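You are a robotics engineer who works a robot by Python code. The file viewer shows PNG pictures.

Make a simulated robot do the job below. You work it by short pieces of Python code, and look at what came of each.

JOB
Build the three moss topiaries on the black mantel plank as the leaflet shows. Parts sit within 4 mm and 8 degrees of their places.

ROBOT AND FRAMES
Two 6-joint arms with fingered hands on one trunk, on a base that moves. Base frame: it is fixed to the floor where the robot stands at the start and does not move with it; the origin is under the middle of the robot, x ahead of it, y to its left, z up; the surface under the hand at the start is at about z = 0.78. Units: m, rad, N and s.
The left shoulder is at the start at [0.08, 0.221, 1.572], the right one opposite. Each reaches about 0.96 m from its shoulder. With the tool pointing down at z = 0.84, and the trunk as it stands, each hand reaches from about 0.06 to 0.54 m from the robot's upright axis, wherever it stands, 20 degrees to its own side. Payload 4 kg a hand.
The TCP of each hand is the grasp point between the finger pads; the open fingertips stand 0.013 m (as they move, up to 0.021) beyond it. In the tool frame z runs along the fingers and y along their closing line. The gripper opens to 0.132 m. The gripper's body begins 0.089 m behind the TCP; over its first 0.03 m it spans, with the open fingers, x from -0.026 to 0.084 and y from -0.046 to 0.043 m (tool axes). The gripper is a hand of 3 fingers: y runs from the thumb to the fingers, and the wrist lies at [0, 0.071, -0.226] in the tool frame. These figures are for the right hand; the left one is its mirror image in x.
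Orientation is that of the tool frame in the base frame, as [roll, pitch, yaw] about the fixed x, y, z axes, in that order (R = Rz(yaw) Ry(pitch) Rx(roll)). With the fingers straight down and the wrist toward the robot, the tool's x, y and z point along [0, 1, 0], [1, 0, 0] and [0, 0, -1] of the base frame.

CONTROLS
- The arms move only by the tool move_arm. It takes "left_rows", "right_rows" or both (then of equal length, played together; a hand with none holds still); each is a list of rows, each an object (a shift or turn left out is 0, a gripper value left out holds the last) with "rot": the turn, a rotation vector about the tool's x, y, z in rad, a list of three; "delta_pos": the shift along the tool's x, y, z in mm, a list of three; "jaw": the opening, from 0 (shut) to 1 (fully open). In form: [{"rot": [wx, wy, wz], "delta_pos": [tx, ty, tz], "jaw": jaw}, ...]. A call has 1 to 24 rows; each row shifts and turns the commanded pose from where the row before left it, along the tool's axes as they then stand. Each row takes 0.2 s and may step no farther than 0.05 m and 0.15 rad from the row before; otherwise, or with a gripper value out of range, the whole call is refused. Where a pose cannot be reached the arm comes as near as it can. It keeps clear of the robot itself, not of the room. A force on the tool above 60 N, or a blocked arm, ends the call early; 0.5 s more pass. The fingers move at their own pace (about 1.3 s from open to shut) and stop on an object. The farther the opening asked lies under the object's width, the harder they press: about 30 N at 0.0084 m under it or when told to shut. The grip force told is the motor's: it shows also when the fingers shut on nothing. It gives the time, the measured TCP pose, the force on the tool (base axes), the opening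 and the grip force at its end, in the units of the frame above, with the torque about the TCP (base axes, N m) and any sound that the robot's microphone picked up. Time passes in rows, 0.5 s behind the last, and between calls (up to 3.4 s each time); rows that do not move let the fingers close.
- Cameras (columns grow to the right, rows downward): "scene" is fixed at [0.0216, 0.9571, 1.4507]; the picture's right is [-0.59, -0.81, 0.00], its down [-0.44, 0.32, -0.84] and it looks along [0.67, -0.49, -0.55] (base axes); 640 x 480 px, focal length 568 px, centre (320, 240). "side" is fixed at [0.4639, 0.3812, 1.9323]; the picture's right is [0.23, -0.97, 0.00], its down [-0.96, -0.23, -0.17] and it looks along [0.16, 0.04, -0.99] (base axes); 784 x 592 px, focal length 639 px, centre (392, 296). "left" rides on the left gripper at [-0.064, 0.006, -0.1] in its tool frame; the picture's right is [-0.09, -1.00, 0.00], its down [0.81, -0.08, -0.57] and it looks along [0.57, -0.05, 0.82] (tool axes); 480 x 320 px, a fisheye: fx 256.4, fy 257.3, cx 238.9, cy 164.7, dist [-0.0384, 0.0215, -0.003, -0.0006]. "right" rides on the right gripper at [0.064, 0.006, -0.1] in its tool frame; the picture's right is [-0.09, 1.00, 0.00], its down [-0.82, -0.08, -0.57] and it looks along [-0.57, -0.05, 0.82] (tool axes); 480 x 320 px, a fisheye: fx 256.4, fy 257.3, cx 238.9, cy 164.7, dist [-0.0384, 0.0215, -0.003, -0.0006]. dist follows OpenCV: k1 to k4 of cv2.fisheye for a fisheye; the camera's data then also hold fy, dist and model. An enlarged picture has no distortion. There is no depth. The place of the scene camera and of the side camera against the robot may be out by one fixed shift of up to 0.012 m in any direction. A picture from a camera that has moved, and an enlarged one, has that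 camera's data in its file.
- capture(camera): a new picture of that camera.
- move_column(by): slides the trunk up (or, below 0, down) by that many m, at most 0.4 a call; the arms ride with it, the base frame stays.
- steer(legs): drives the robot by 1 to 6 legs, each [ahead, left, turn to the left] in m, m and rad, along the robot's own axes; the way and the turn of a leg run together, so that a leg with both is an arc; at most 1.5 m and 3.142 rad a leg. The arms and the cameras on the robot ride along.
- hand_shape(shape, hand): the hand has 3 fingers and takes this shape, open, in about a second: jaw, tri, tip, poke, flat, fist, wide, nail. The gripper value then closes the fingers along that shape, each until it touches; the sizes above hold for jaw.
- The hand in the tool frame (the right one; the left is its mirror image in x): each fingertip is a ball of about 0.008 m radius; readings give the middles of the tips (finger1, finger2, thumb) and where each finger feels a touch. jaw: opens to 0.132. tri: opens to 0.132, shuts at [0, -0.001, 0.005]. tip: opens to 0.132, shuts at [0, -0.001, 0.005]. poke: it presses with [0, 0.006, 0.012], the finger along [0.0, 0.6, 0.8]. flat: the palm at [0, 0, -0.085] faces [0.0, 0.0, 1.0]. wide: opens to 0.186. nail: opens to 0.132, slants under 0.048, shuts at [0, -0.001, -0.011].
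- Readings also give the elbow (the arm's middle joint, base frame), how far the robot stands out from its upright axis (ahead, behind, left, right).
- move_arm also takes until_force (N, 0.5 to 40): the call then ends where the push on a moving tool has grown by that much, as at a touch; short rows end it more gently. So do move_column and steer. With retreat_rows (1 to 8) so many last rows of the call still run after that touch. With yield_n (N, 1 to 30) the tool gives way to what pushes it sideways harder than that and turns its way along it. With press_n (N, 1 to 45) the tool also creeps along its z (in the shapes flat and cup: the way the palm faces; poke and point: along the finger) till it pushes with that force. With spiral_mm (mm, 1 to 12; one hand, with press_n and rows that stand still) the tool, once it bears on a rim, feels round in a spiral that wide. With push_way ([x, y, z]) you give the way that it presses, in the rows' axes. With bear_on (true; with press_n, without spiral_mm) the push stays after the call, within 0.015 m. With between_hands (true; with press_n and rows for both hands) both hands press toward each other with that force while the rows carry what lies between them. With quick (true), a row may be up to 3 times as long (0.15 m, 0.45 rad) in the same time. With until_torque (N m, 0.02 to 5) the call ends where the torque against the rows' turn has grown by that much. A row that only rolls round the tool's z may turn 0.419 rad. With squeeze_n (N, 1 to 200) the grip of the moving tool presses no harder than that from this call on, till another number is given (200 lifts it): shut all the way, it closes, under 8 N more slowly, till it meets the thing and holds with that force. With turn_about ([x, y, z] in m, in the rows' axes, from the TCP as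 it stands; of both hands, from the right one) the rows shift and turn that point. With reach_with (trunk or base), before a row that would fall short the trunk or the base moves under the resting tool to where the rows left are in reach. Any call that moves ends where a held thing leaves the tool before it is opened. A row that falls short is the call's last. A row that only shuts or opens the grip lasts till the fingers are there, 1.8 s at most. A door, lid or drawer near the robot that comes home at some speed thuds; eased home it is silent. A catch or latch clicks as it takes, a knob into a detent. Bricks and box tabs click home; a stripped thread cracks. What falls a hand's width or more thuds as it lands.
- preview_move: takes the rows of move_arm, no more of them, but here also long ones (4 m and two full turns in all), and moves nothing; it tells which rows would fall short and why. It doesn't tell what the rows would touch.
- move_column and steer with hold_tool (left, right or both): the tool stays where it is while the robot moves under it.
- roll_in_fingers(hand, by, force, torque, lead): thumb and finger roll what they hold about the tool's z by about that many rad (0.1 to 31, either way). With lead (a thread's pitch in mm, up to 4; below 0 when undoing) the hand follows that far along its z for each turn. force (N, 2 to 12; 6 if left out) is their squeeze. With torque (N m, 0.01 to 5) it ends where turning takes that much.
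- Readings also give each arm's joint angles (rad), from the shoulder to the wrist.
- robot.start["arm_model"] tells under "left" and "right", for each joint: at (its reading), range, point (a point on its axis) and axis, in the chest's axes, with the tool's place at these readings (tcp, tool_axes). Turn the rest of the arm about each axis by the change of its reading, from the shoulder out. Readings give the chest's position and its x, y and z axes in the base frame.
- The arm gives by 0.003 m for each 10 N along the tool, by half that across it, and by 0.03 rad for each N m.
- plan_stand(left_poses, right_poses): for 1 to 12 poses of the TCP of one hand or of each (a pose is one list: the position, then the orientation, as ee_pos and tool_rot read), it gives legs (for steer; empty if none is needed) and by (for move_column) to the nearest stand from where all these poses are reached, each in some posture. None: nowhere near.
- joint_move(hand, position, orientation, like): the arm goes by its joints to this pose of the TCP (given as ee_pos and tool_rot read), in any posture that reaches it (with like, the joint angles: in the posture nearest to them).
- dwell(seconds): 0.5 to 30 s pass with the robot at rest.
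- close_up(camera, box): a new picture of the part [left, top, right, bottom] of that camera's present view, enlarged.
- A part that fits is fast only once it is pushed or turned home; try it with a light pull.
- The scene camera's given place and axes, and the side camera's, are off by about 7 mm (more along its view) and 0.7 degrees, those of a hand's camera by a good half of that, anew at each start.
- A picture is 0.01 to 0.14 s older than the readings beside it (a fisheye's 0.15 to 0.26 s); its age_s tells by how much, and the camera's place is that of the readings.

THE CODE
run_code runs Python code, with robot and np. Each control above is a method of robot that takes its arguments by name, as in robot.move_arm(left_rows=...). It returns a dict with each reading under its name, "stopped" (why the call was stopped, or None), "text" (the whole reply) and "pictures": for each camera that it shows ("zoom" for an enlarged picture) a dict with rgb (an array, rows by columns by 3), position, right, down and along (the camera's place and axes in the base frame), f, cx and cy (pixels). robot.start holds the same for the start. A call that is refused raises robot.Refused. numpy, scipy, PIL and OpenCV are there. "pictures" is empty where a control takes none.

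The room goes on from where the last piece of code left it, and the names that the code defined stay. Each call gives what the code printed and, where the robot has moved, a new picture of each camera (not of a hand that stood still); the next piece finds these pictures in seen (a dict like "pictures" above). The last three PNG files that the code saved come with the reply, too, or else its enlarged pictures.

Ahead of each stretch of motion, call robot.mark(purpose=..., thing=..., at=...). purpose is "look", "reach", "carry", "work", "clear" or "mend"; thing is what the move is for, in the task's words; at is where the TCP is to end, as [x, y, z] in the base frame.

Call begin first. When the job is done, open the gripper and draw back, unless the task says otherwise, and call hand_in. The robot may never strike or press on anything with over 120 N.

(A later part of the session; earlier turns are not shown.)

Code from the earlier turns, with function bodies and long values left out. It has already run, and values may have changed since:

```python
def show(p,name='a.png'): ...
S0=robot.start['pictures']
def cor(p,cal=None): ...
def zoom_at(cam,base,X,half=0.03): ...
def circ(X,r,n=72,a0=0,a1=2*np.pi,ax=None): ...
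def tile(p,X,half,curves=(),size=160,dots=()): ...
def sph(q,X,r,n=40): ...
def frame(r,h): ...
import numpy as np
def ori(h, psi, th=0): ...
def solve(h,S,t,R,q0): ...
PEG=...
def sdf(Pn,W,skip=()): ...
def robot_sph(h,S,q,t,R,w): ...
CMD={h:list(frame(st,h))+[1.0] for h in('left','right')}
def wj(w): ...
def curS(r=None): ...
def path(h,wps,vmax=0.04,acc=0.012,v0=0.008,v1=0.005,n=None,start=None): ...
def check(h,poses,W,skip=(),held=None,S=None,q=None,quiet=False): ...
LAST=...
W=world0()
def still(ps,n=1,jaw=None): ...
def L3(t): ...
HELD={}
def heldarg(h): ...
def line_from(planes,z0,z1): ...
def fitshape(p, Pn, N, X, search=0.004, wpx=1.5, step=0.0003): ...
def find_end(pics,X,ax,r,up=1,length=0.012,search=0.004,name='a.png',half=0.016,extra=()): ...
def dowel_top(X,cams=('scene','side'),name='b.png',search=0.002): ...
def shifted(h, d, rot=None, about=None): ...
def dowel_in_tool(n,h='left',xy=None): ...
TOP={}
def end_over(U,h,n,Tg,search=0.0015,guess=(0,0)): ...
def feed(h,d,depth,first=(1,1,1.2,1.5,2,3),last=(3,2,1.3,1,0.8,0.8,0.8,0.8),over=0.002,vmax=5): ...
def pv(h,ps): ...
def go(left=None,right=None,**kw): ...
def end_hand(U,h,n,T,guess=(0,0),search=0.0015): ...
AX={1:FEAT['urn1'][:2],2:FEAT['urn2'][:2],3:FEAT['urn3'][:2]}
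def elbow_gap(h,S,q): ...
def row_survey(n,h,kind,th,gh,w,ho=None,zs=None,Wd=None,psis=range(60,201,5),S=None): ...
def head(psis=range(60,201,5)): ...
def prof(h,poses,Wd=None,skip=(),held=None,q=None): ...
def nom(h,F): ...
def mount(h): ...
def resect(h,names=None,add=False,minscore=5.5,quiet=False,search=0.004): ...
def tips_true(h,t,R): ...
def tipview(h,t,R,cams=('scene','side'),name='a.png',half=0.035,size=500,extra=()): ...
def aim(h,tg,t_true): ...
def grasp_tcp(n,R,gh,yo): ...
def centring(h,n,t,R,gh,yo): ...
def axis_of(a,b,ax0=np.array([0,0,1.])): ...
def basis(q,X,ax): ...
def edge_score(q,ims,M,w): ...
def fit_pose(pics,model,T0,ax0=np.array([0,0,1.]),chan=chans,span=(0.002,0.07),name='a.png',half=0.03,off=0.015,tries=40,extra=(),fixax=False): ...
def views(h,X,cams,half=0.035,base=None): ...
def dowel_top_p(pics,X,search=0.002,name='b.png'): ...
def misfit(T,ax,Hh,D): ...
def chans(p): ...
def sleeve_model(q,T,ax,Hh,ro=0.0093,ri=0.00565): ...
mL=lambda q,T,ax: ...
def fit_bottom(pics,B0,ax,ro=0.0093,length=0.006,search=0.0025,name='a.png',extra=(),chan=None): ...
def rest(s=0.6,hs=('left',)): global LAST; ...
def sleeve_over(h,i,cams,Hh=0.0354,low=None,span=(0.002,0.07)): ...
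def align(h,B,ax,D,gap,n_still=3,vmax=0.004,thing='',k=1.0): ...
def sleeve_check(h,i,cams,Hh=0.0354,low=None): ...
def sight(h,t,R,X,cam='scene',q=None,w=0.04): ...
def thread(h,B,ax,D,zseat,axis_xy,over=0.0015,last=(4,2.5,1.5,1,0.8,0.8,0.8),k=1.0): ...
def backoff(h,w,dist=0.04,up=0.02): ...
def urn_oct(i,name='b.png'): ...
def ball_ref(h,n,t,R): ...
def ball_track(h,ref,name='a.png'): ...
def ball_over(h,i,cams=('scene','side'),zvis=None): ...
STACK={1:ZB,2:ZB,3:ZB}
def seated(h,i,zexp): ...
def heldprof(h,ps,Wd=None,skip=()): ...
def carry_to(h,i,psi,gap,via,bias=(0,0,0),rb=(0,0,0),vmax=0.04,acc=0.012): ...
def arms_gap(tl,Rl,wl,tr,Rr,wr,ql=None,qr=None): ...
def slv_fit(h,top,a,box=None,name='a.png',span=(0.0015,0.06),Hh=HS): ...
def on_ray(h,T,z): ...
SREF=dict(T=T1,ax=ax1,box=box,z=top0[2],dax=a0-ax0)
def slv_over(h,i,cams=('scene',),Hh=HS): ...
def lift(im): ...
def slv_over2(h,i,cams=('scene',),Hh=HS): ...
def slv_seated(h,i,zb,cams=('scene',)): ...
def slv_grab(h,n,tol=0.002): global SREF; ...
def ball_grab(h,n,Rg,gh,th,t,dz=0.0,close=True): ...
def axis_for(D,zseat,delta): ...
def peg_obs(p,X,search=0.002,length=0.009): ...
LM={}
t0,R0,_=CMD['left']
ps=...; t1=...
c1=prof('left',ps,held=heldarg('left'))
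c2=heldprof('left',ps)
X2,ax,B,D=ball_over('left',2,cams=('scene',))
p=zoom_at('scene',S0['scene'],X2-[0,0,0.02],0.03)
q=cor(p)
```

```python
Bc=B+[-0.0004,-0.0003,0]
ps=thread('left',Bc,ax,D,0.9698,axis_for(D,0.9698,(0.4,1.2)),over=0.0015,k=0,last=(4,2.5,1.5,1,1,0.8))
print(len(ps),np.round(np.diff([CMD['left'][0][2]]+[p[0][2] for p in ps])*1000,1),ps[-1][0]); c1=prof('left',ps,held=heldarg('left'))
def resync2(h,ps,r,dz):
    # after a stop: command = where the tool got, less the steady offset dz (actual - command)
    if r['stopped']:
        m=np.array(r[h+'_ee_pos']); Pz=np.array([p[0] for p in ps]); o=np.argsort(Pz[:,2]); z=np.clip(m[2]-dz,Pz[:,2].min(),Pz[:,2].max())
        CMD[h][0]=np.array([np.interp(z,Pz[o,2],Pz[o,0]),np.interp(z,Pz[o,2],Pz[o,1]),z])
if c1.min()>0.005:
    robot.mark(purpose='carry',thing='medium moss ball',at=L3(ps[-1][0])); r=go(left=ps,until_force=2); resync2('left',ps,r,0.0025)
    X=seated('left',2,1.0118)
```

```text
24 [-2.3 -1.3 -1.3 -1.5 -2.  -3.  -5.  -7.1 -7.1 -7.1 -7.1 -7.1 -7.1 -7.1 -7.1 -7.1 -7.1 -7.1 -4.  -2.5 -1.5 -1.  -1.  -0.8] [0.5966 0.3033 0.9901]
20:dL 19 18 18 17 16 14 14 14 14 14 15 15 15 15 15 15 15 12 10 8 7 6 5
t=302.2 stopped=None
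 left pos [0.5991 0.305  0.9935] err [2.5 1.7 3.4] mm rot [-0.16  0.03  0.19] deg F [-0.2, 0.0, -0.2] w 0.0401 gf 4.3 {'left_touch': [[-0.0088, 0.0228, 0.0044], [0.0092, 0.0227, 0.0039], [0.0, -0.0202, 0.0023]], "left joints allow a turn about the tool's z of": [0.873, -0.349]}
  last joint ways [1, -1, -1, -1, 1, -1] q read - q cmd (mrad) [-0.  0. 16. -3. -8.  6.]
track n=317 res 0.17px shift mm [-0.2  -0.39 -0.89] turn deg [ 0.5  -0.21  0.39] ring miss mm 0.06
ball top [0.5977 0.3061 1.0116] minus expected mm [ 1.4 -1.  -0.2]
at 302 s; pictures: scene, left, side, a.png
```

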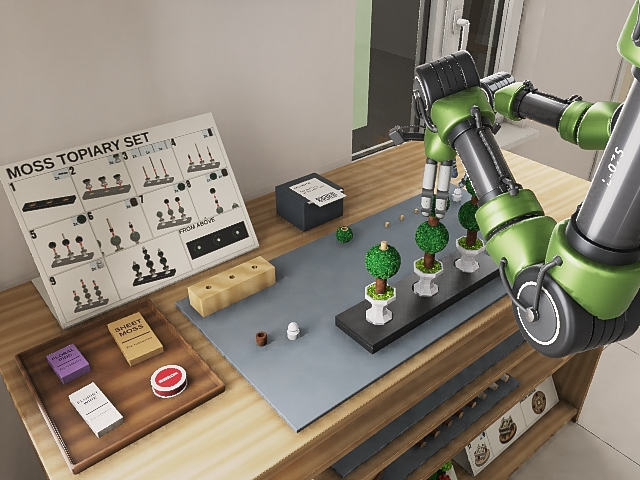

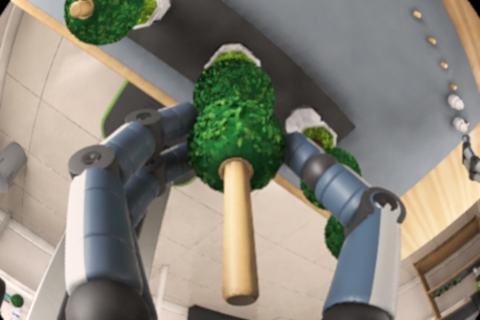

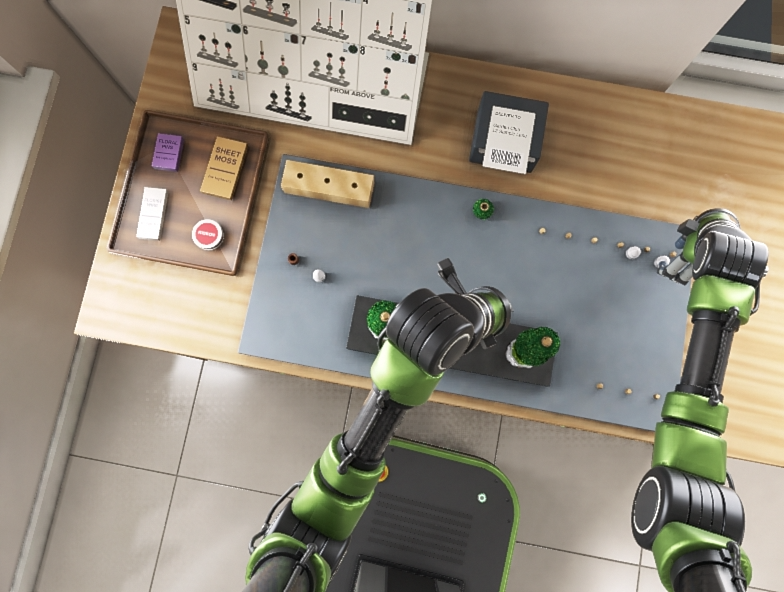

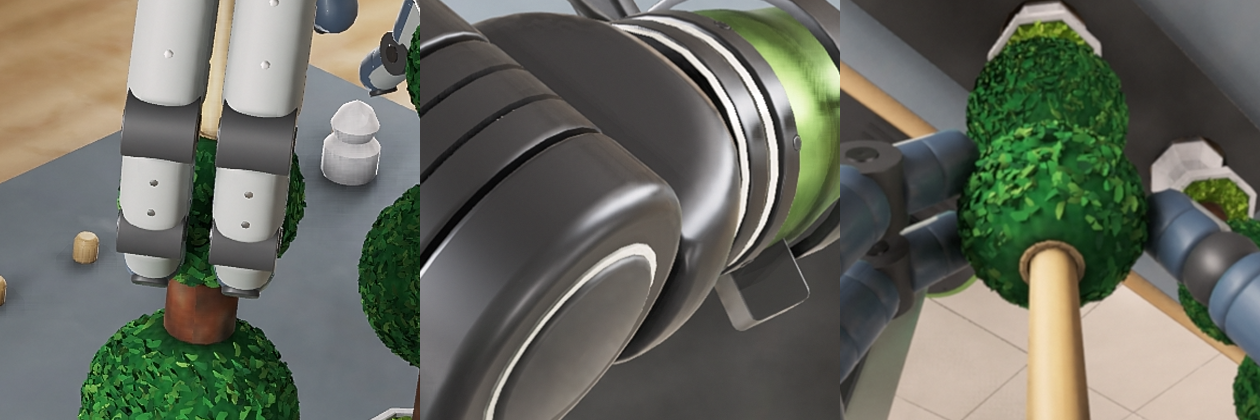

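```python
W['medA']=np.r_[AX[2],0.9698]; STACK[2]=1.0118
RsA=ori('left',130,0); gsA=grasp_tcp('slvA',RsA,0.011,0.0012); hov=gsA+[0,0,0.04]
t0,R0,_=CMD['left']; st=(t0,R0,wj(0.062))
ps=[st]+path('left',[(t0+[0,0,0.12],R0,None,0.022),(np.r_[0.63,0.46,1.075],RsA,wj(0.04),0.07),(hov+[-0.003,-0.01,0.08],RsA,wj(0.032),0.06),(hov,RsA)],vmax=0.04,acc=0.012,start=st)
print(len(ps)); c1=prof('left',ps); q=check('left',ps,W)
if c1.min()>0.004 and pv('left',ps):
    robot.mark(purpose='clear',thing='medium moss ball on the middle topiary',at=L3(ps[0][0])); r=go(left=ps[:1]); HELD.pop('left')
    robot.mark(purpose='reach',thing='short sleeve',at=L3(hov)); r=go(left=still(ps[1:],3))
    base,t,R=resect('left'); d=centring('left','slvA',t,R,0.011,0.0012)
    TOP[2]=dowel_top(TOP[2],name='a.png',search=0.004)
```

```text
18
5:medA 5 17 24:dL 35 29 45 78 99:dS 96 94:bigA 96 109 109:finA 79 54 37:slvA 27
left n=18 ikerr 0.0000 margin 0.13(J6@7) dq 0.11 clear 6mm medA@0  q [ 0.47  0.21  0.    1.42  0.68 -1.48  1.79]
t=303.5 stopped=None
 left pos [0.5993 0.3051 0.9935] err [2.7 1.8 3.4] mm rot [-0.16  0.03  0.19] deg F [0.4, 0.6, -0.5] w 0.0609 gf 0.1 {'left_mean force': [0.16, -0.1, -0.1], 'right_mean force': [-0.08, 0.23, 0.14], "left joints allow a turn about the tool's z of": [0.873, -0.349]}
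  last joint ways [0, 0, 0, 0, 0, 0] q read - q cmd (mrad) [-0. -0. 17. -0. -8.  6.]
t=307.6 stopped=None
 left pos [0.6755 0.6195 0.8457] err [1.  1.7 2. ] mm rot [-0.47  0.06  0.26] deg F [-0.2, 0.0, 0.6] w 0.0335 gf 0.0 {'left_mean force': [-0.15, 0.05, -0.33], 'right_mean force': [-0.02, -0.19, 0.14], "left joints allow a turn about the tool's z of": [0.873, -1.047]}
  last joint ways [1, 1, -1, 1, 1, -1] q read - q cmd (mrad) [  6.  -6.  20.   8. -10.   6.]
left resect ['slvA'] cost 2.4 tcp [0.6765 0.6206 0.8446] vs read [ 1.   1.1 -1.1] vs cmd [2.  2.8 0.9] [-0.4  -0.01  0.24]
to go (across, along closing, up) mm [  3.3  -0.6 -40.9]
dowel top [0.597  0.3066 1.0698] miss [0.17 0.17]
at 308 s; pictures: scene, left, side, a.png
```

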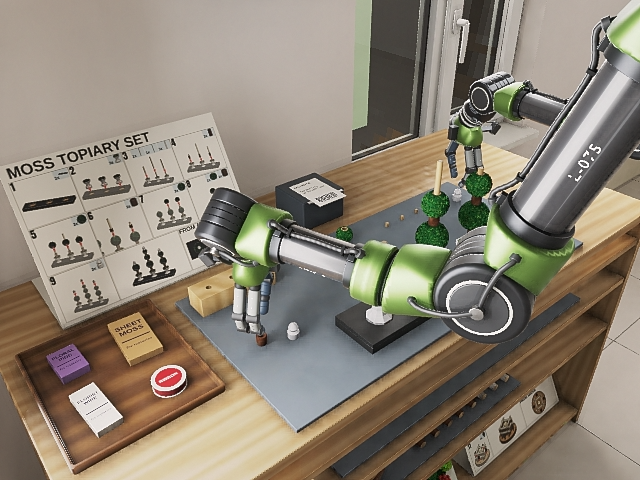

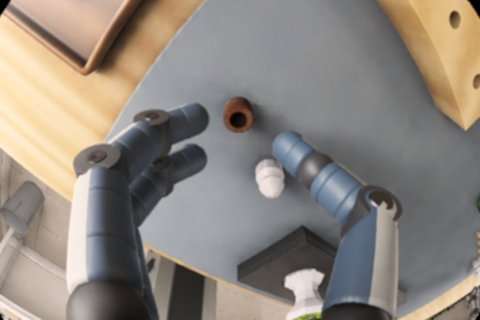

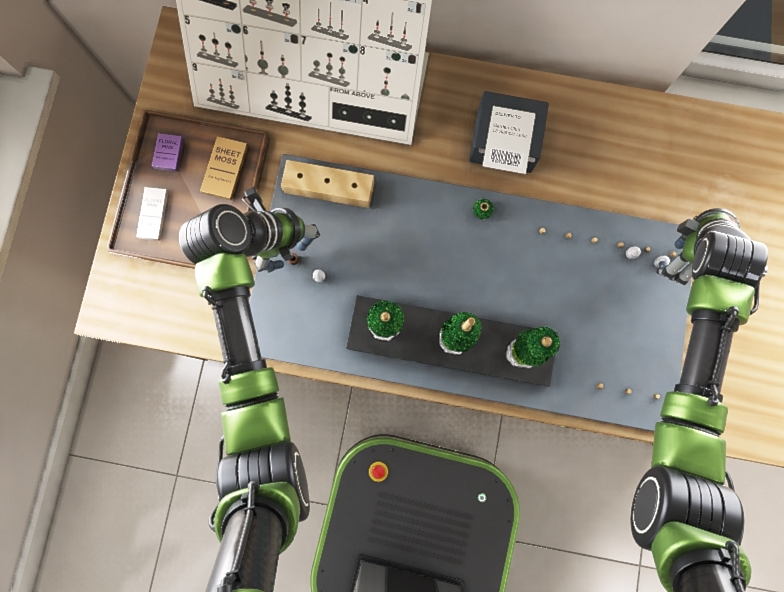

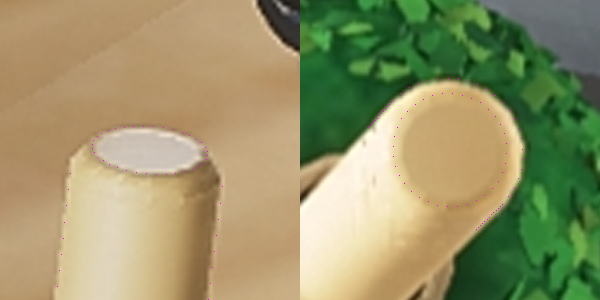

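```python
tm=t+0.4*(frame(LAST,'left')[0]-t); tg=aim('left',gsA,tm)+[0,0,0.0005]
ps=path('left',[(tg,RsA)],vmax=0.012,acc=0.004,v0=0.005,v1=0.002)
robot.mark(purpose='reach',thing='short sleeve',at=L3(gsA)); r=go(left=still(ps,3))
slv_grab('left','slvA',tol=0.0025)
```

```text
t=309.3 stopped=None
 left pos [0.6733 0.6177 0.804 ] err [0.4 2.3 1.1] mm rot [-0.39 -0.03  0.26] deg F [0.0, 0.9, 0.5] w 0.0335 gf 0.1 {'left_mean force': [0.03, 0.25, 0.23], 'left_touch': [[-0.0139, 0.0222, 0.0138], None, None], 'right_mean force': [-0.27, 0.2, 0.46], "left joints allow a turn about the tool's z of": [1.396, -1.047]}
  last joint ways [0, 1, -1, 1, 1, -1] q read - q cmd (mrad) [  7. -11.  21.   6.  -9.   2.]
left resect ['slvA'] cost 0.7 tcp [0.6741 0.6175 0.8035] vs read [ 0.8 -0.2 -0.5] vs cmd [1.1 2.1 0.5] [-0.33 -0.07  0.25]
to go (across, along closing, up) mm [-0.5 -0.5  0.8]
map [-0.0005  0.0011 -0.0028] [ 0.0027 -0.0052 -1.    ]
fits [(np.float64(4.8), [2.0, -0.0, 1.8, -0.2, 2.2]), (np.float64(4.8), [2.5, -0.0, 2.5, -0.2, 2.5]), (np.float64(4.8), [2.5, -0.0, 2.6, -0.3, 2.5])]
fit [ 0.0008  0.001  -0.001 ] [-0.0713 -0.0129 -0.9974]
t=310.6 stopped=None
 left pos [0.6725 0.6166 0.8028] err [-0.4  1.2 -0.1] mm rot [-0.39 -0.03  0.26] deg F [-0.7, 1.0, 1.8] w 0.0105 gf 3.1 {'left_mean force': [-0.48, 0.51, 1.17], 'left_touch': [[-0.011, 0.0136, 0.0115], [0.0066, 0.0089, 0.0048], [-0.0004, -0.0066, 0.0046]], 'right_mean force': [-0.26, 0.11, 0.13], "left joints allow a turn about the tool's z of": [1.396, -1.047]}
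  last joint ways [0, 0, 0, 0, 0, 0] q read - q cmd (mrad) [  7. -11.  22.   6.  -9.   4.]
fits [(np.float64(5.3), [-1.6, 1.4, -1.4, 0.2, -1.9]), (np.float64(5.3), [-1.5, 1.4, -1.3, 0.6, -1.9]), (np.float64(5.3), [-1.4, 1.4, -1.3, 0.6, -1.9])]
{'n': 'slvA', 'top': array([-0.0004,  0.0025, -0.0028]), 'ax': array([ 0.0671,  0.0022, -0.9977]), 'th': 0}
at 311 s; pictures: scene, left, side, a.png
```

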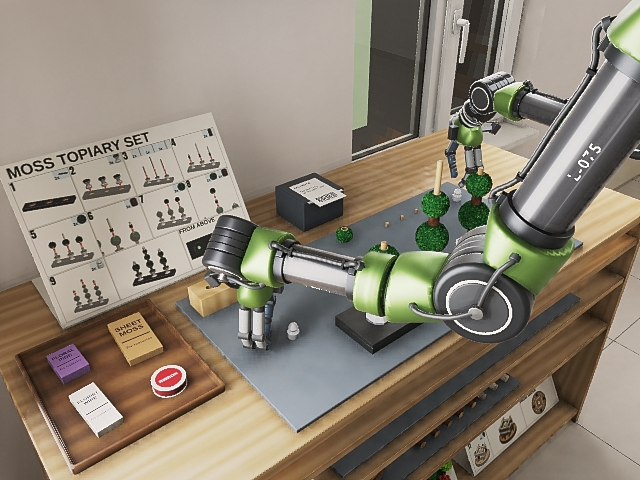

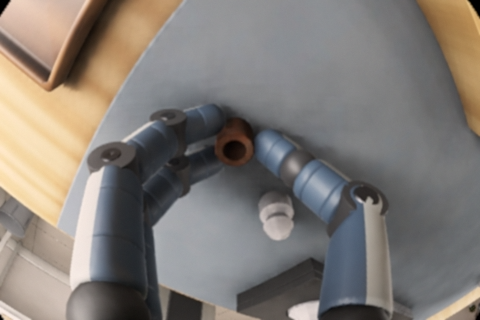

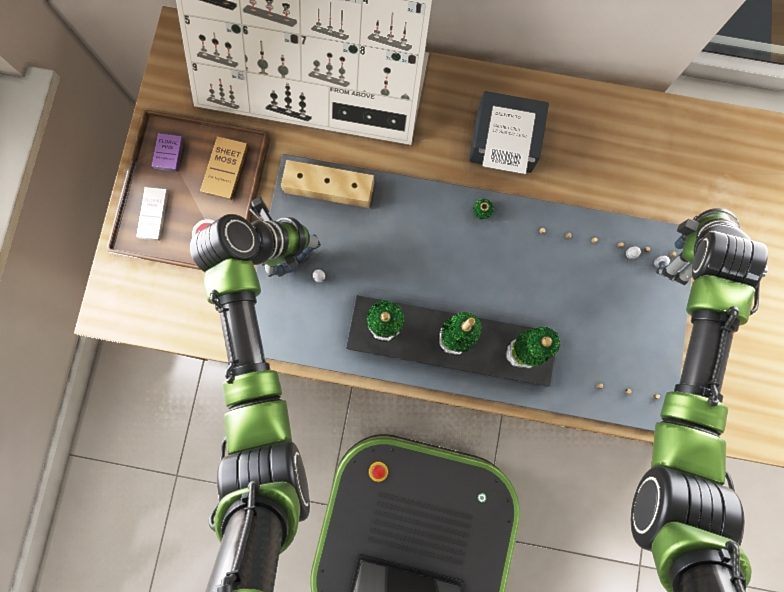

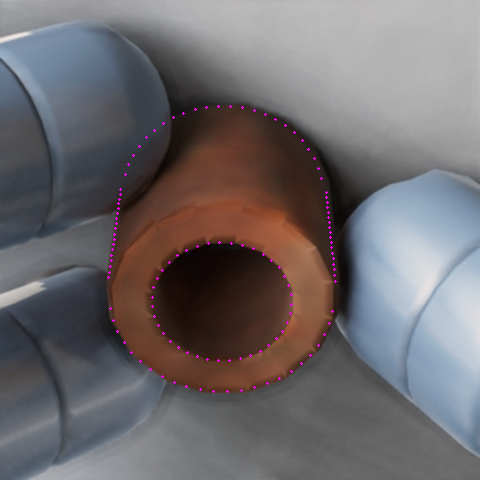

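```python
t0,R0,_=CMD['left']
ps=still([(t0+[0,0,z],R0,0.0) for z in(0.001,0.002,0.003,0.004)],4)
robot.mark(purpose='carry',thing='short sleeve',at=L3(ps[-1][0])); r=go(left=ps)
T1,ax1,p1,box=slv_fit('left',np.array([0,0.002,-0.0028]),np.array([0,0,-1.]),SREF['box'],name='a.png',span=(0.002,0.1)); print(T1,ax1,on_ray('left',T1,-0.0028))
print({k:v for k,v in r.items() if 'tip' in k and 'left' in k})
```

```text
t=312.3 stopped=None
 left pos [0.6723 0.6168 0.8088] err [-0.6  1.4  1.9] mm rot [-0.47  0.06  0.26] deg F [0.4, 0.1, 0.1] w 0.0119 gf 3.1 {'left_mean force': [0.12, 0.22, 0.25], 'left_touch': [[-0.0068, 0.0097, 0.0044], [0.0075, 0.009, 0.0041], [-0.0003, -0.0063, 0.0045]], 'right_mean force': [0.0, -0.24, -0.31], "left joints allow a turn about the tool's z of": [1.222, -1.047]}
  last joint ways [0, 0, 1, 0, -1, 1] q read - q cmd (mrad) [  7. -16.  27.   7. -10.   5.]
fits [(np.float64(5.3), [-0.7, 0.7, -0.8, 0.1, -0.2]), (np.float64(5.3), [-0.7, 0.7, -0.8, 0.1, -0.2]), (np.float64(5.3), [-0.7, 0.7, -0.7, 0.1, -0.2])]
[-0.0006  0.0028 -0.0036] [ 0.0081  0.003  -1.    ] [-0.0001  0.0027 -0.0028]
{'left_fingertips': [[-0.0113, 0.0152, 0.0048], [0.012, 0.0133, 0.0047], [-0.0002, -0.014, 0.0042]]}
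at 312 s; pictures: scene, left, side, a.png
```

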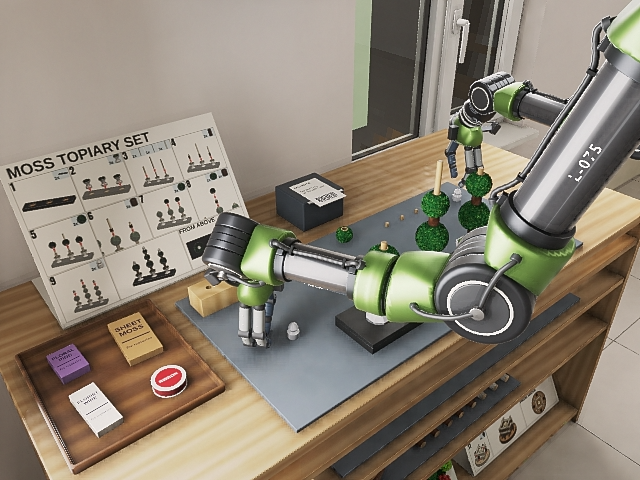

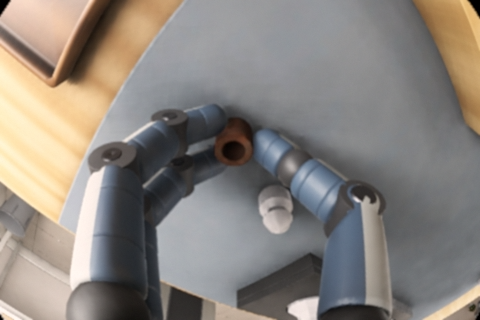

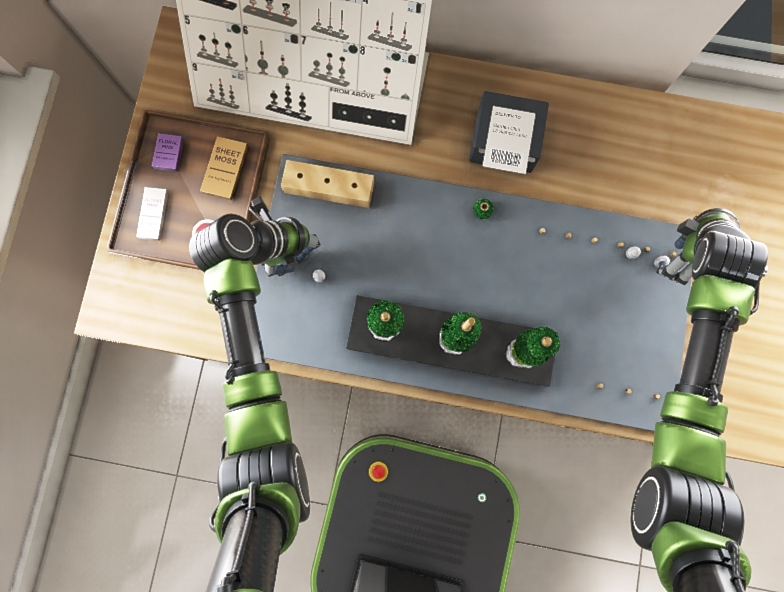

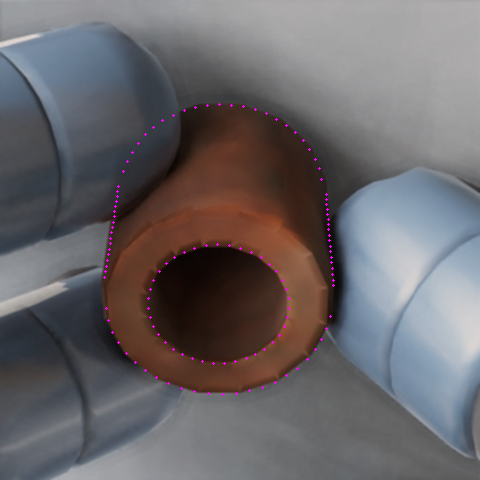

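```python
a=np.array([0.015,0.003,-1.]); HELD['left']=dict(n='slvA',top=np.array([-0.0002,0.0027,-0.003]),ax=a/np.linalg.norm(a),th=0)
t0,R0,_=CMD['left']
ps,t1,R1=carry_to('left',2,128,0.008,[(t0+[-0.005,-0.015,0.13],R0,0.07),(np.r_[0.625,0.45,1.09],ori('left',130,0),0.07),(lambda t:t+[0,0,0.02],'end',0.02)],bias=(-1.5,-2.5,-2),rb=(0.3,0.0,0))
print(len(ps)); c1=prof('left',ps,held=heldarg('left')); c2=heldprof('left',ps); q=check('left',ps,W,held=heldarg('left'),skip=('slvA',))
if c1.min()>0.007 and c2.min()>0.003:
    robot.mark(purpose='carry',thing='short sleeve',at=L3(t1)); r=go(left=still(ps,4))
    T,ax,B,D=slv_over2('left',2)
```

```text
16
17:mat 28:finA 50 82 113 112:bigA 100 97 98:dS 104 88:dL 56 29 26 17 10
held 15:mat 33:finA 52 81 111 117:bigA 104 99 100:dS 105 100:dL 65 33 22 13 5
left n=16 ikerr 0.0000 margin 0.10(J6@10) dq 0.11 clear 8mm dL@15 held 5mm dL@15 q [-0.3   0.18  0.    2.26  0.39 -1.83  2.76]
t=316.4 stopped=None
 left pos [0.5988 0.3017 1.0934] err [ 1.9 -0.1  2.4] mm rot [-0.33 -0.1   0.48] deg F [1.6, 0.5, 0.0] w 0.0101 gf 4.2 {'left_mean force': [0.1, -0.26, -0.22], 'left_touch': [[-0.0063, 0.0099, 0.0046], [0.0073, 0.0086, 0.005], [0.0004, -0.0053, 0.0047]], 'right_mean force': [-0.18, -0.15, -0.2], "left joints allow a turn about the tool's z of": [0.524, -0.175]}
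  last joint ways [-1, -1, -1, -1, 1, -1] q read - q cmd (mrad) [-2. -3. 18. -2. -5. 14.]
left resect [] cost 0.0 tcp [0.5991 0.3019 1.0936] vs read [0.3 0.2 0.2] vs cmd [2.2 0.1 2.6] [-0.39 -0.16  0.46]
pose top [0.5977 0.3047 1.0961] tilt deg [-0.2  0.5] scores [np.float64(1.2), np.float64(4.6)] alts [(np.float64(-5.8), [0.0, 0.0, -0.0, 0.0, 0.0])]
in tool [-0.0006  0.003  -0.0025] [ 0.0112  0.009  -0.9999]
bottom minus dowel top mm [ 0.79 -2.09  8.06] tilt [-0.2  0.5]
end [0.5975 0.3039 1.0778] miss [0.62 0.62] score [np.float64(4.3), np.float64(5.8)]
direct [ 0.53 -2.71  7.51]
 shaft scene 0.15 0.15 [ 0.75  0.66 -0.  ] 7.8
 shaft left 0.61 0.66 [ 0.64 -0.77  0.  ] 13.3
at 316 s; pictures: scene, left, side, a.png
```

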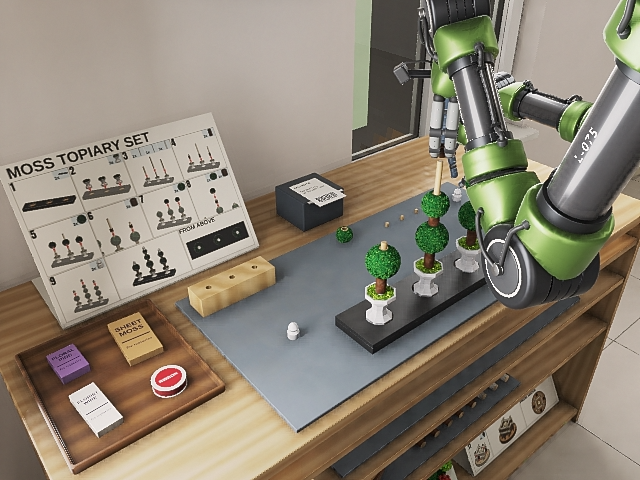

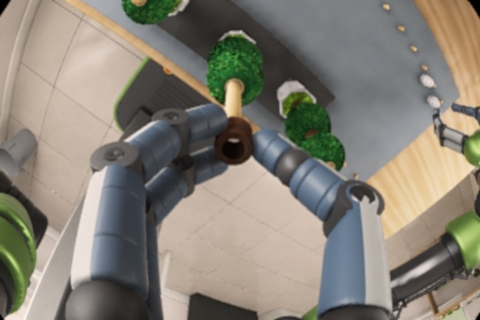

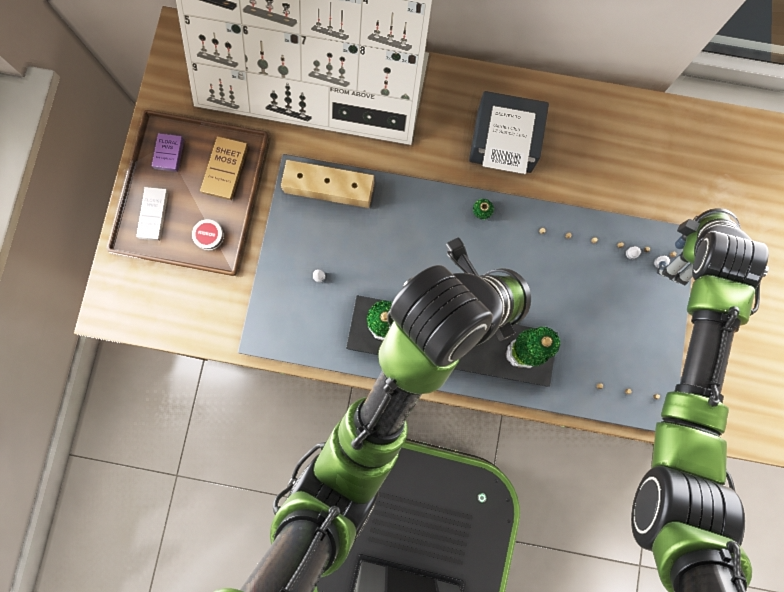

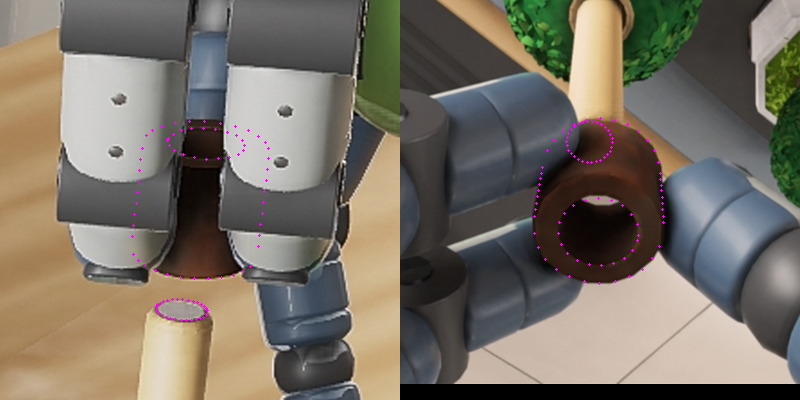

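```python
Bc=B-0.00063*np.array([0.64,-0.77,0])
r=align('left',Bc+[0,0.0004,0],ax,D,0.0033,thing='short sleeve',k=0)
T,ax,B,D=slv_over2('left',2)
```

```text
t=317.5 stopped=None
 left pos [0.599  0.304  1.0899] err [2.3 0.7 3.4] mm rot [-0.33 -0.1   0.48] deg F [0.3, 1.0, 0.3] w 0.0101 gf 4.1 {'left_mean force': [-0.11, 0.33, 0.01], 'left_touch': [[-0.0075, 0.0104, 0.0045], [0.0071, 0.0084, 0.0059], [0.0004, -0.0064, 0.0041]], 'right_mean force': [0.05, -0.01, 0.25], "left joints allow a turn about the tool's z of": [0.524, -0.175]}
  last joint ways [0, -1, 0, 0, 1, -1] q read - q cmd (mrad) [-3.  2. 16. -1. -7. 14.]
left resect [] cost 0.0 tcp [0.5991 0.304  1.0895] vs read [ 0.1 -0.  -0.4] vs cmd [2.5 0.7 3. ] [-0.36 -0.13  0.55]
pose top [0.5977 0.3067 1.0919] tilt deg [0.05 1.36] scores [np.float64(1.2), np.float64(4.7)] alts [(np.float64(-5.9), [0.0, 0.0, 0.0, -0.0, 0.0])]
in tool [-0.0005  0.003  -0.0024] [-0.0017  0.0189 -0.9998]
bottom minus dowel top mm [ 0.7  -0.37  3.85] tilt [0.05 1.36]
end [0.5974 0.3057 1.0738] miss [0.17 0.17] score [np.float64(4.1), np.float64(5.6)]
direct [ 0.42 -0.91  3.5 ]
 shaft scene 0.15 0.14 [ 0.75  0.66 -0.  ] 7.9
 shaft left 1.09 1.0 [ 0.66 -0.76  0.  ] 13.4
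at 318 s; pictures: scene, left, side, a.png
```

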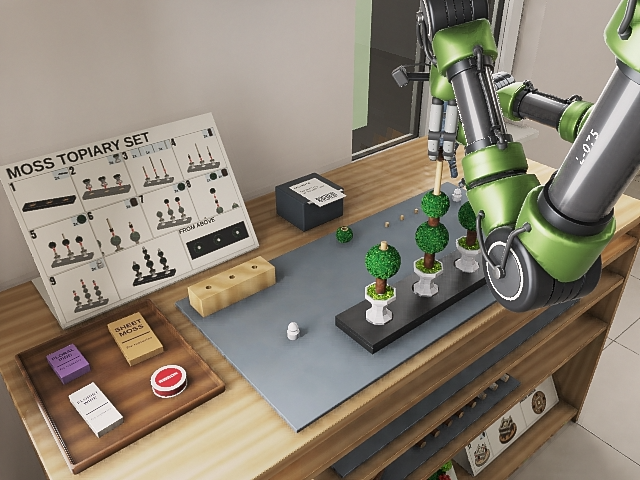

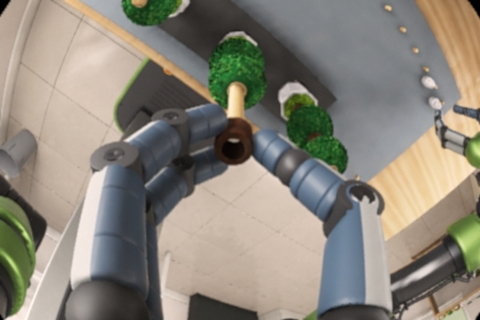

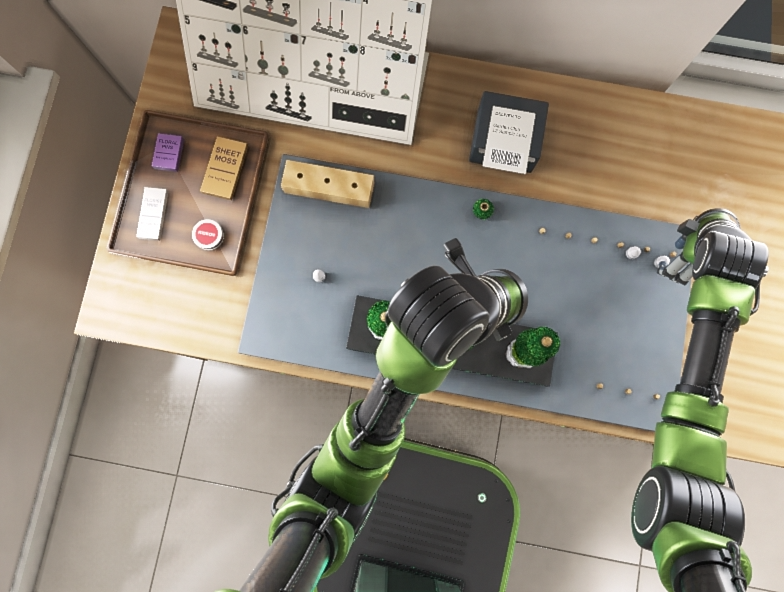

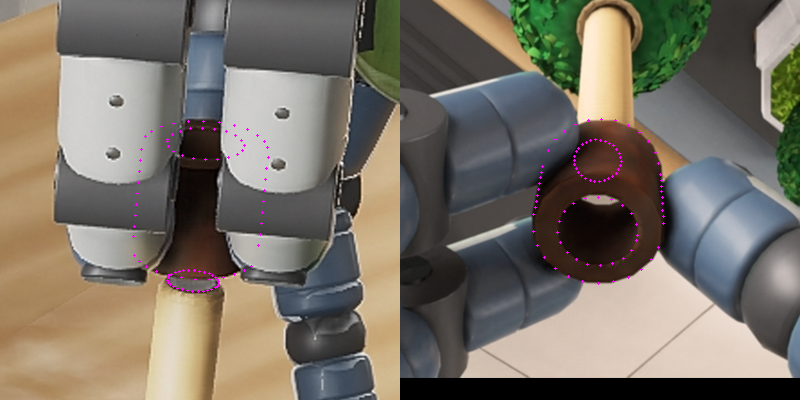

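```python
Bc=B-0.00105*np.array([0.66,-0.76,0])
ps=thread('left',Bc,ax,D,1.0118,axis_for(D,1.0118,(-0.3,0.3)),over=0.0012,k=0,last=(3.5,2.2,1.5,1,1,0.8))
print(len(ps),np.round(np.diff([CMD['left'][0][2]]+[p[0][2] for p in ps])*1000,1))
robot.mark(purpose='carry',thing='short sleeve',at=L3(ps[-1][0])); r=go(left=ps,until_force=2); resync2('left',ps,r,0.003)
slv_seated('left',2,1.0118)
W['slvA']=np.r_[AX[2],1.0118]; STACK[2]=1.030
head(); row_survey('small','left','pick',0,0.015,0.05); row_survey('small','left','pick',8,0.015,0.05);row_survey('small','left','put',8,0.015,0.05,2,1.03)
```

```text
21 [-2.2 -1.3 -1.3 -1.5 -2.  -3.  -5.  -4.6 -4.6 -4.6 -4.6 -4.6 -4.6 -4.6 -4.6 -3.5 -2.2 -1.5 -1.  -1.  -0.8]
t=322.0 stopped=None
 left pos [0.5977 0.3057 1.0273] err [1.2 2.2 3.7] mm rot [-0.33 -0.1   0.48] deg F [0.6, -0.5, 0.6] w 0.0126 gf 2.5 {'left_touch': [[-0.0085, 0.0092, 0.0051], [0.0074, 0.0085, 0.0057], [0.0002, -0.0063, 0.0044]], "left joints allow a turn about the tool's z of": [0.698, -0.349]}
  last joint ways [0, -1, -1, -1, 1, -1] q read - q cmd (mrad) [-1.  2. 18. -2. -9. 14.]
left resect [] cost 0.0 tcp [0.5983 0.3058 1.0275] vs read [0.6 0.1 0.2] vs cmd [1.8 2.3 3.8] [-0.3  -0.11  0.48]
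sleeve top [0.5969 0.3085 1.0299] minus expected [ 0.5  1.4 -0.1] [-0.2  1.3 -0.3]
                  60  65  70  75  80  85  90  95 100 105 110 115 120 125 130 135 140 145 150 155 160 165 170 175 180 185 190 195 200
small l pick   0   .   .   .   .   .   .   .   .   .   .   .   .   .   .  40  34  29  23  18  13  J7  J7  J7  -1  -4  -5  -5  -3  -1
small l pick   8   .   .   .   .   .   .   .   .   .   .   .   .   .   .   .   .   .   .  28  26  25  J7  J7  J7  10   5   1  -3  -6
small l put2   8  J6  J6  J6  J6  J6  J6  J6  J6  J6  J6  J6  13  13  13  13  13  J7  J7  J7  J7  J7  J7  13  13  13  13  13  13  13
at 322 s; pictures: scene, left, side, a.png
```

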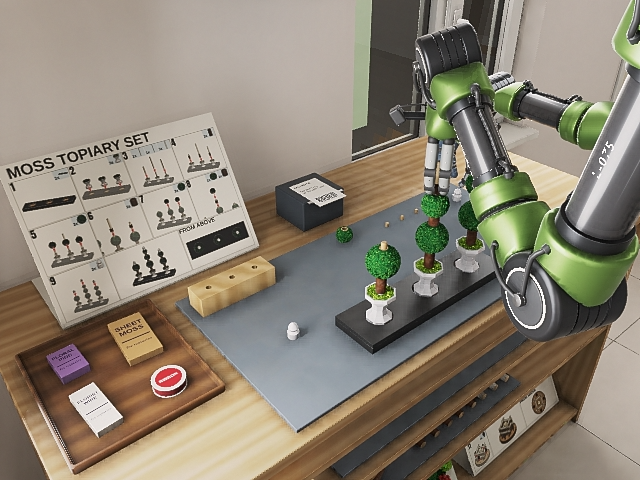

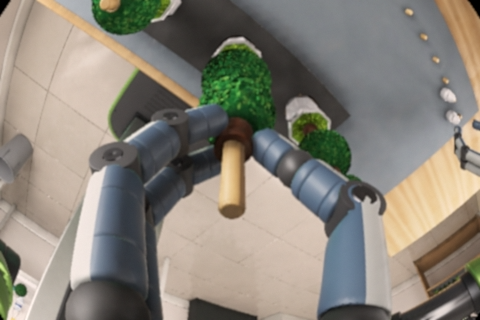

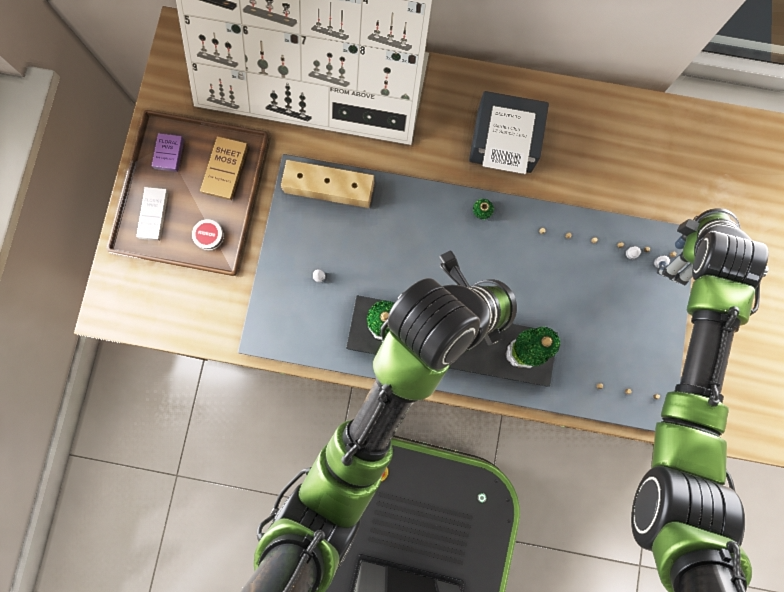

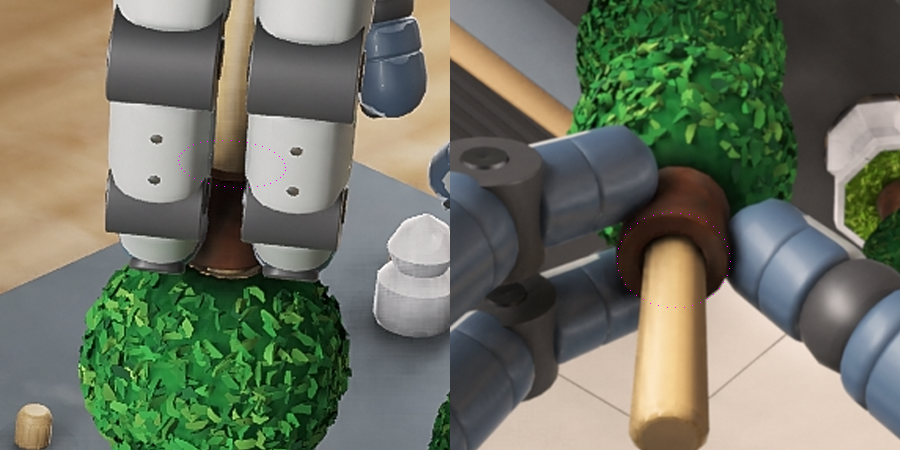

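```python
t0,R0,_=CMD['left']; st=(t0,R0,wj(0.034))
for psi in(135,140):
    Rsm=ori('left',psi,0); gsm=grasp_tcp('small',Rsm,0.015,0.0005); hov=gsm+[0,0,0.04]
    ps=[st]+path('left',[(t0+[0,0,0.088],R0,None,0.022),(np.r_[0.73,0.335,1.09],ori('left',131,0),wj(0.045),0.06),(hov+[-0.01,0.005,0.08],Rsm,wj(0.052),0.06),(hov,Rsm)],vmax=0.04,acc=0.012,start=st)
    print(len(ps)); c1=prof('left',ps); q=check('left',ps,W); dn=[(gsm+[0,0,z],Rsm,wj(0.052)) for z in(0.03,0.02,0.01,0,-0.003)]
    prof('left',dn,skip=('small','mat'),q=q); check('left',dn,W,q=q); print(pv('left',ps+dn))
print([round(sight('left',hov,Rsm,X,q=q,cam=c)[0]*1000) for X in(TOP[2],) for c in('scene','side')])
show(np.zeros((8,8,3)))
```

```text
16
4:medA 6:slvA 11:dL 22 25 40 69 95 103 87 72 59 48 41 33:small 25
left n=16 ikerr 0.0000 margin 0.15(J6@4) dq 0.17 clear 5mm medA@0  q [-0.18  0.64  0.    0.77  0.5  -0.87  2.32]
34:dL 33:table 23 13 10
left n=5 ikerr 0.0000 margin 0.39(J4@4) dq 0.10 clear 4mm mat@4  q [-0.18  0.75  0.    0.42  0.62 -0.67  2.15]
True
16
4:medA 6:slvA 11:dL 22 25 40 69 94 103 86 70 57 45 37 32 25:small
left n=16 ikerr 0.0000 margin 0.15(J6@4) dq 0.17 clear 5mm medA@0  q [-0.19  0.63  0.    0.8   0.43 -0.84  2.44]
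29:dL 29 23:table 13 10
left n=5 ikerr 0.0000 margin 0.45(J4@4) dq 0.09 clear 4mm mat@4  q [-0.19  0.72  0.    0.48  0.54 -0.65  2.3 ]
True
[-47, 18]
at 322 s; pictures: scene, side, a.png
```

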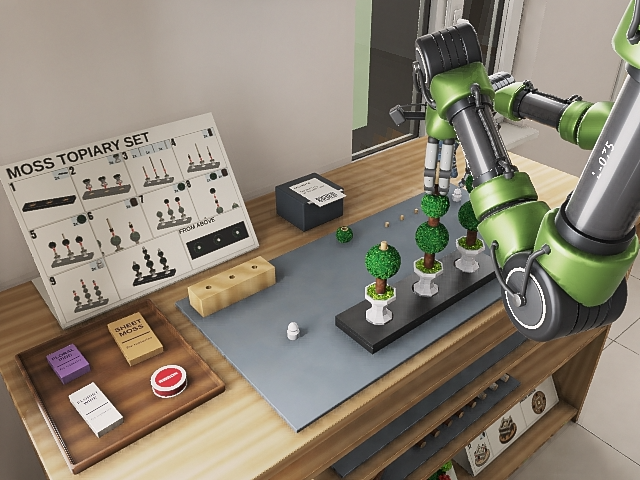

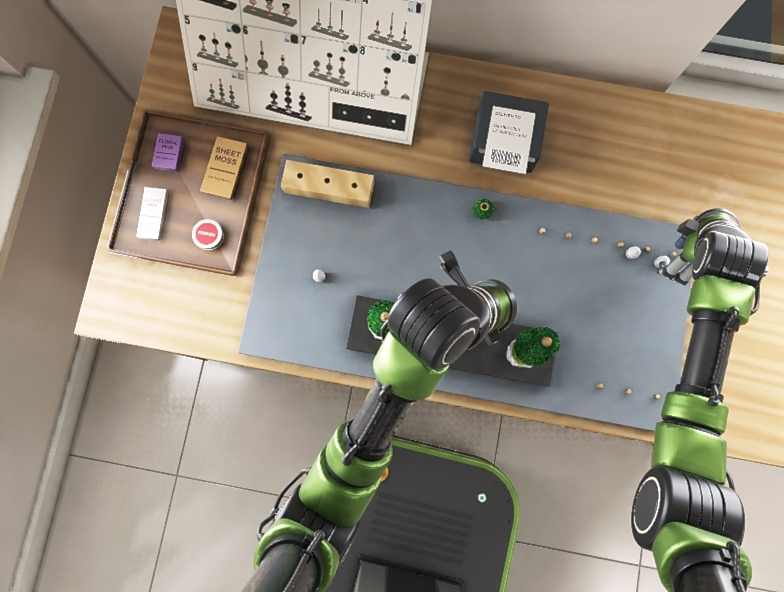

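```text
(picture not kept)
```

```python
Rsm=ori('left',135,0); gsm=grasp_tcp('small',Rsm,0.015,0.0005); hov=gsm+[0,0,0.04]
ps=[st]+path('left',[(t0+[0,0,0.088],R0,None,0.022),(np.r_[0.73,0.335,1.09],ori('left',131,0),wj(0.045),0.06),(hov+[-0.01,0.005,0.08],Rsm,wj(0.052),0.06),(hov,Rsm)],vmax=0.04,acc=0.012,start=st)
robot.mark(purpose='clear',thing='second short sleeve on the middle topiary',at=L3(ps[0][0])); r=go(left=ps[:1]); HELD.pop('left')
robot.mark(purpose='reach',thing='small moss ball',at=L3(hov)); r=go(left=still(ps[1:],3))
base,t,R=resect('left'); d=centring('left','small',t,R,0.015,0.0005)
Y=dowel_top_p([zoom_at('side',S0['side'],TOP[2],0.02)],TOP[2],search=0.004,name='a.png')
print(r['left_elbow'] if 'left_elbow' in r else [k for k in r], r['chest position'] if 'chest position' in r else '')
```

```text
t=323.2 stopped=None
 left pos [0.5976 0.3056 1.027 ] err [1.1 2.1 3.4] mm rot [-0.33 -0.1   0.48] deg F [0.1, -1.5, -0.3] w 0.0346 gf 0.1 {'left_mean force': [0.16, 0.01, 0.09], 'right_mean force': [0.25, 0.2, -0.19], "left joints allow a turn about the tool's z of": [0.698, -0.349]}
  last joint ways [0, 0, 0, 0, 0, 0] q read - q cmd (mrad) [-0. -0. 18. -2. -9. 14.]
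t=326.9 stopped=None
 left pos [0.8448 0.3058 0.8514] err [0.1 1.2 3.7] mm rot [-0.31  0.1   0.36] deg F [0.1, 0.6, 0.2] w 0.0518 gf 0.0 {'left_mean force': [0.33, -0.1, -0.43], 'right_mean force': [-0.07, -0.17, 0.16], "left joints allow a turn about the tool's z of": [0.524, -0.349]}
  last joint ways [-1, 1, -1, 1, 1, -1] q read - q cmd (mrad) [  1. -24.  61.  -9. -30.  25.]
left resect ['small'] cost 3.2 tcp [0.846  0.3053 0.8508] vs read [ 1.2 -0.5 -0.6] vs cmd [1.3 0.7 3.1] [-0.43  0.14  0.24]
to go (across, along closing, up) mm [  1.4   0.6 -43.1]
dowel top [0.5963 0.3066 1.0698] miss [0] scores [np.float64(9.6)]
[0.4628, 0.4199, 1.1546] [0.144, 0.2435, 1.4414]
at 327 s; pictures: scene, left, side, a.png
```

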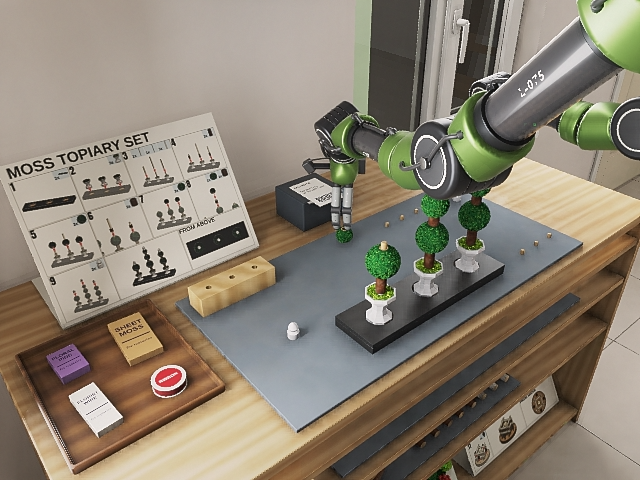

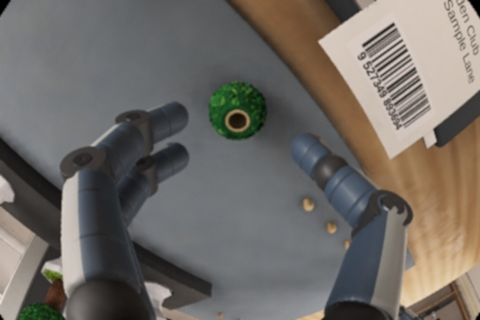

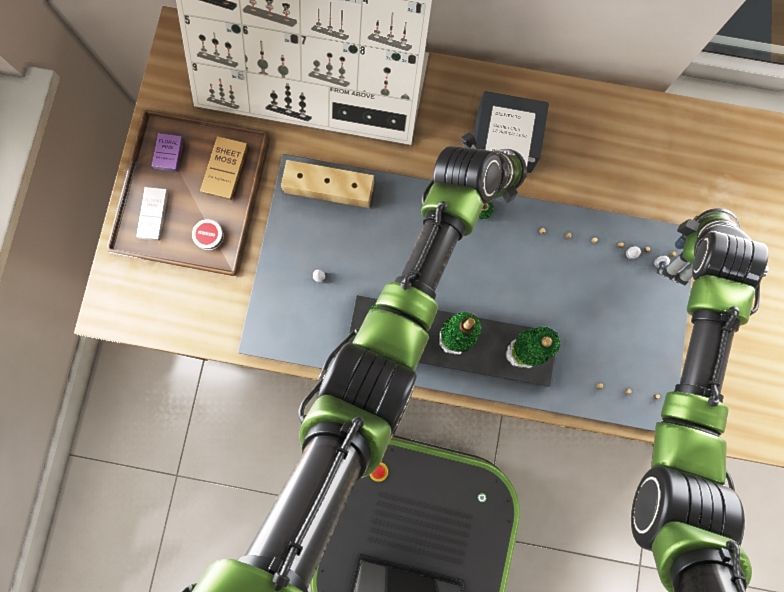

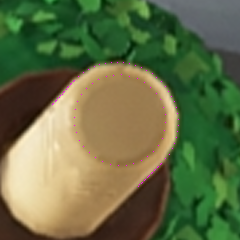

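```python
TOP[2]=np.r_[Y[:2]+[0.0001,0.0001],1.0698]
S=curS(); q,e=solve('left',S,gsm,Rsm,np.array(LAST['left_joint angles'])); Sp=robot_sph('left',S,q,gsm,Rsm,0.052); o=sdf(Sp[:,:3],W,('small',))
print({k:round((v-Sp[:,3]).min()*1000) for k,v in o.items() if (v-Sp[:,3]).min()<0.09})
```

```text
{'dL': 35, 'slvA': 55, 'medA': 67, 'peg0': 82, 'mat': 7, 'table': 13, 'printer': 41, 'leaflet': 81}
at 327 s; pictures: none, as the robot has not moved
```

```python
ball_grab('left','small',Rsm,0.015,0,t,dz=0.0005)
```

```text
34:dL 29:mat 17 8 3
t=329.4 stopped=None
 left pos [0.8445 0.3054 0.8077] err [1.1 1.5 2.5] mm rot [-0.31  0.26  0.3 ] deg F [-0.5, -0.2, -0.1] w 0.0518 gf 0.1 {'left_mean force': [0.1, 0.0, 0.02], 'right_mean force': [-0.12, 0.05, 0.21], "left joints allow a turn about the tool's z of": [0.175, -0.349]}
  last joint ways [0, 1, -1, 1, 1, -1] q read - q cmd (mrad) [  3. -43.  95. -27. -42.  43.]
left resect ['small'] cost 2.5 tcp [0.8454 0.3051 0.8076] vs read [ 0.9 -0.3 -0.1] vs cmd [2.  1.2 2.5] [-0.33  0.2   0.19]
to go (across, along closing, up) mm [0.8 0.1 0.1]
ring in tool [ 0.0008  0.0006 -0.0106] from map [ 0.0009  0.0006 -0.0104] score 10.0
t=330.9 stopped=None
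 left pos [0.8444 0.3053 0.8076] err [1.  1.4 2.4] mm rot [-0.43  0.22  0.18] deg F [1.1, 0.0, 0.2] w 0.0321 gf 5.1 {'left_mean force': [-0.14, 0.16, 0.21], 'left_touch': [[-0.0079, 0.0164, 0.0036], [0.0081, 0.0176, 0.0038], [-0.0004, -0.0174, 0.0043]], 'right_mean force': [-0.19, -0.08, -0.08], "left joints allow a turn about the tool's z of": [0.175, -0.349]}
  last joint ways [0, 0, 0, 0, 0, 0] q read - q cmd (mrad) [  3. -42.  95. -26. -44.  44.]
track n=283 res 0.06px shift mm [-0.42 -0.26  0.25] turn deg [-0.22  0.14 -0.09] ring miss mm 0.02
{'n': 'small', 'top': array([ 0.0005,  0.0003, -0.0102]), 'ax': array([ 0.0041, -0.0055, -1.    ]), 'th': 0}
at 331 s; pictures: scene, left, side, a.png
```

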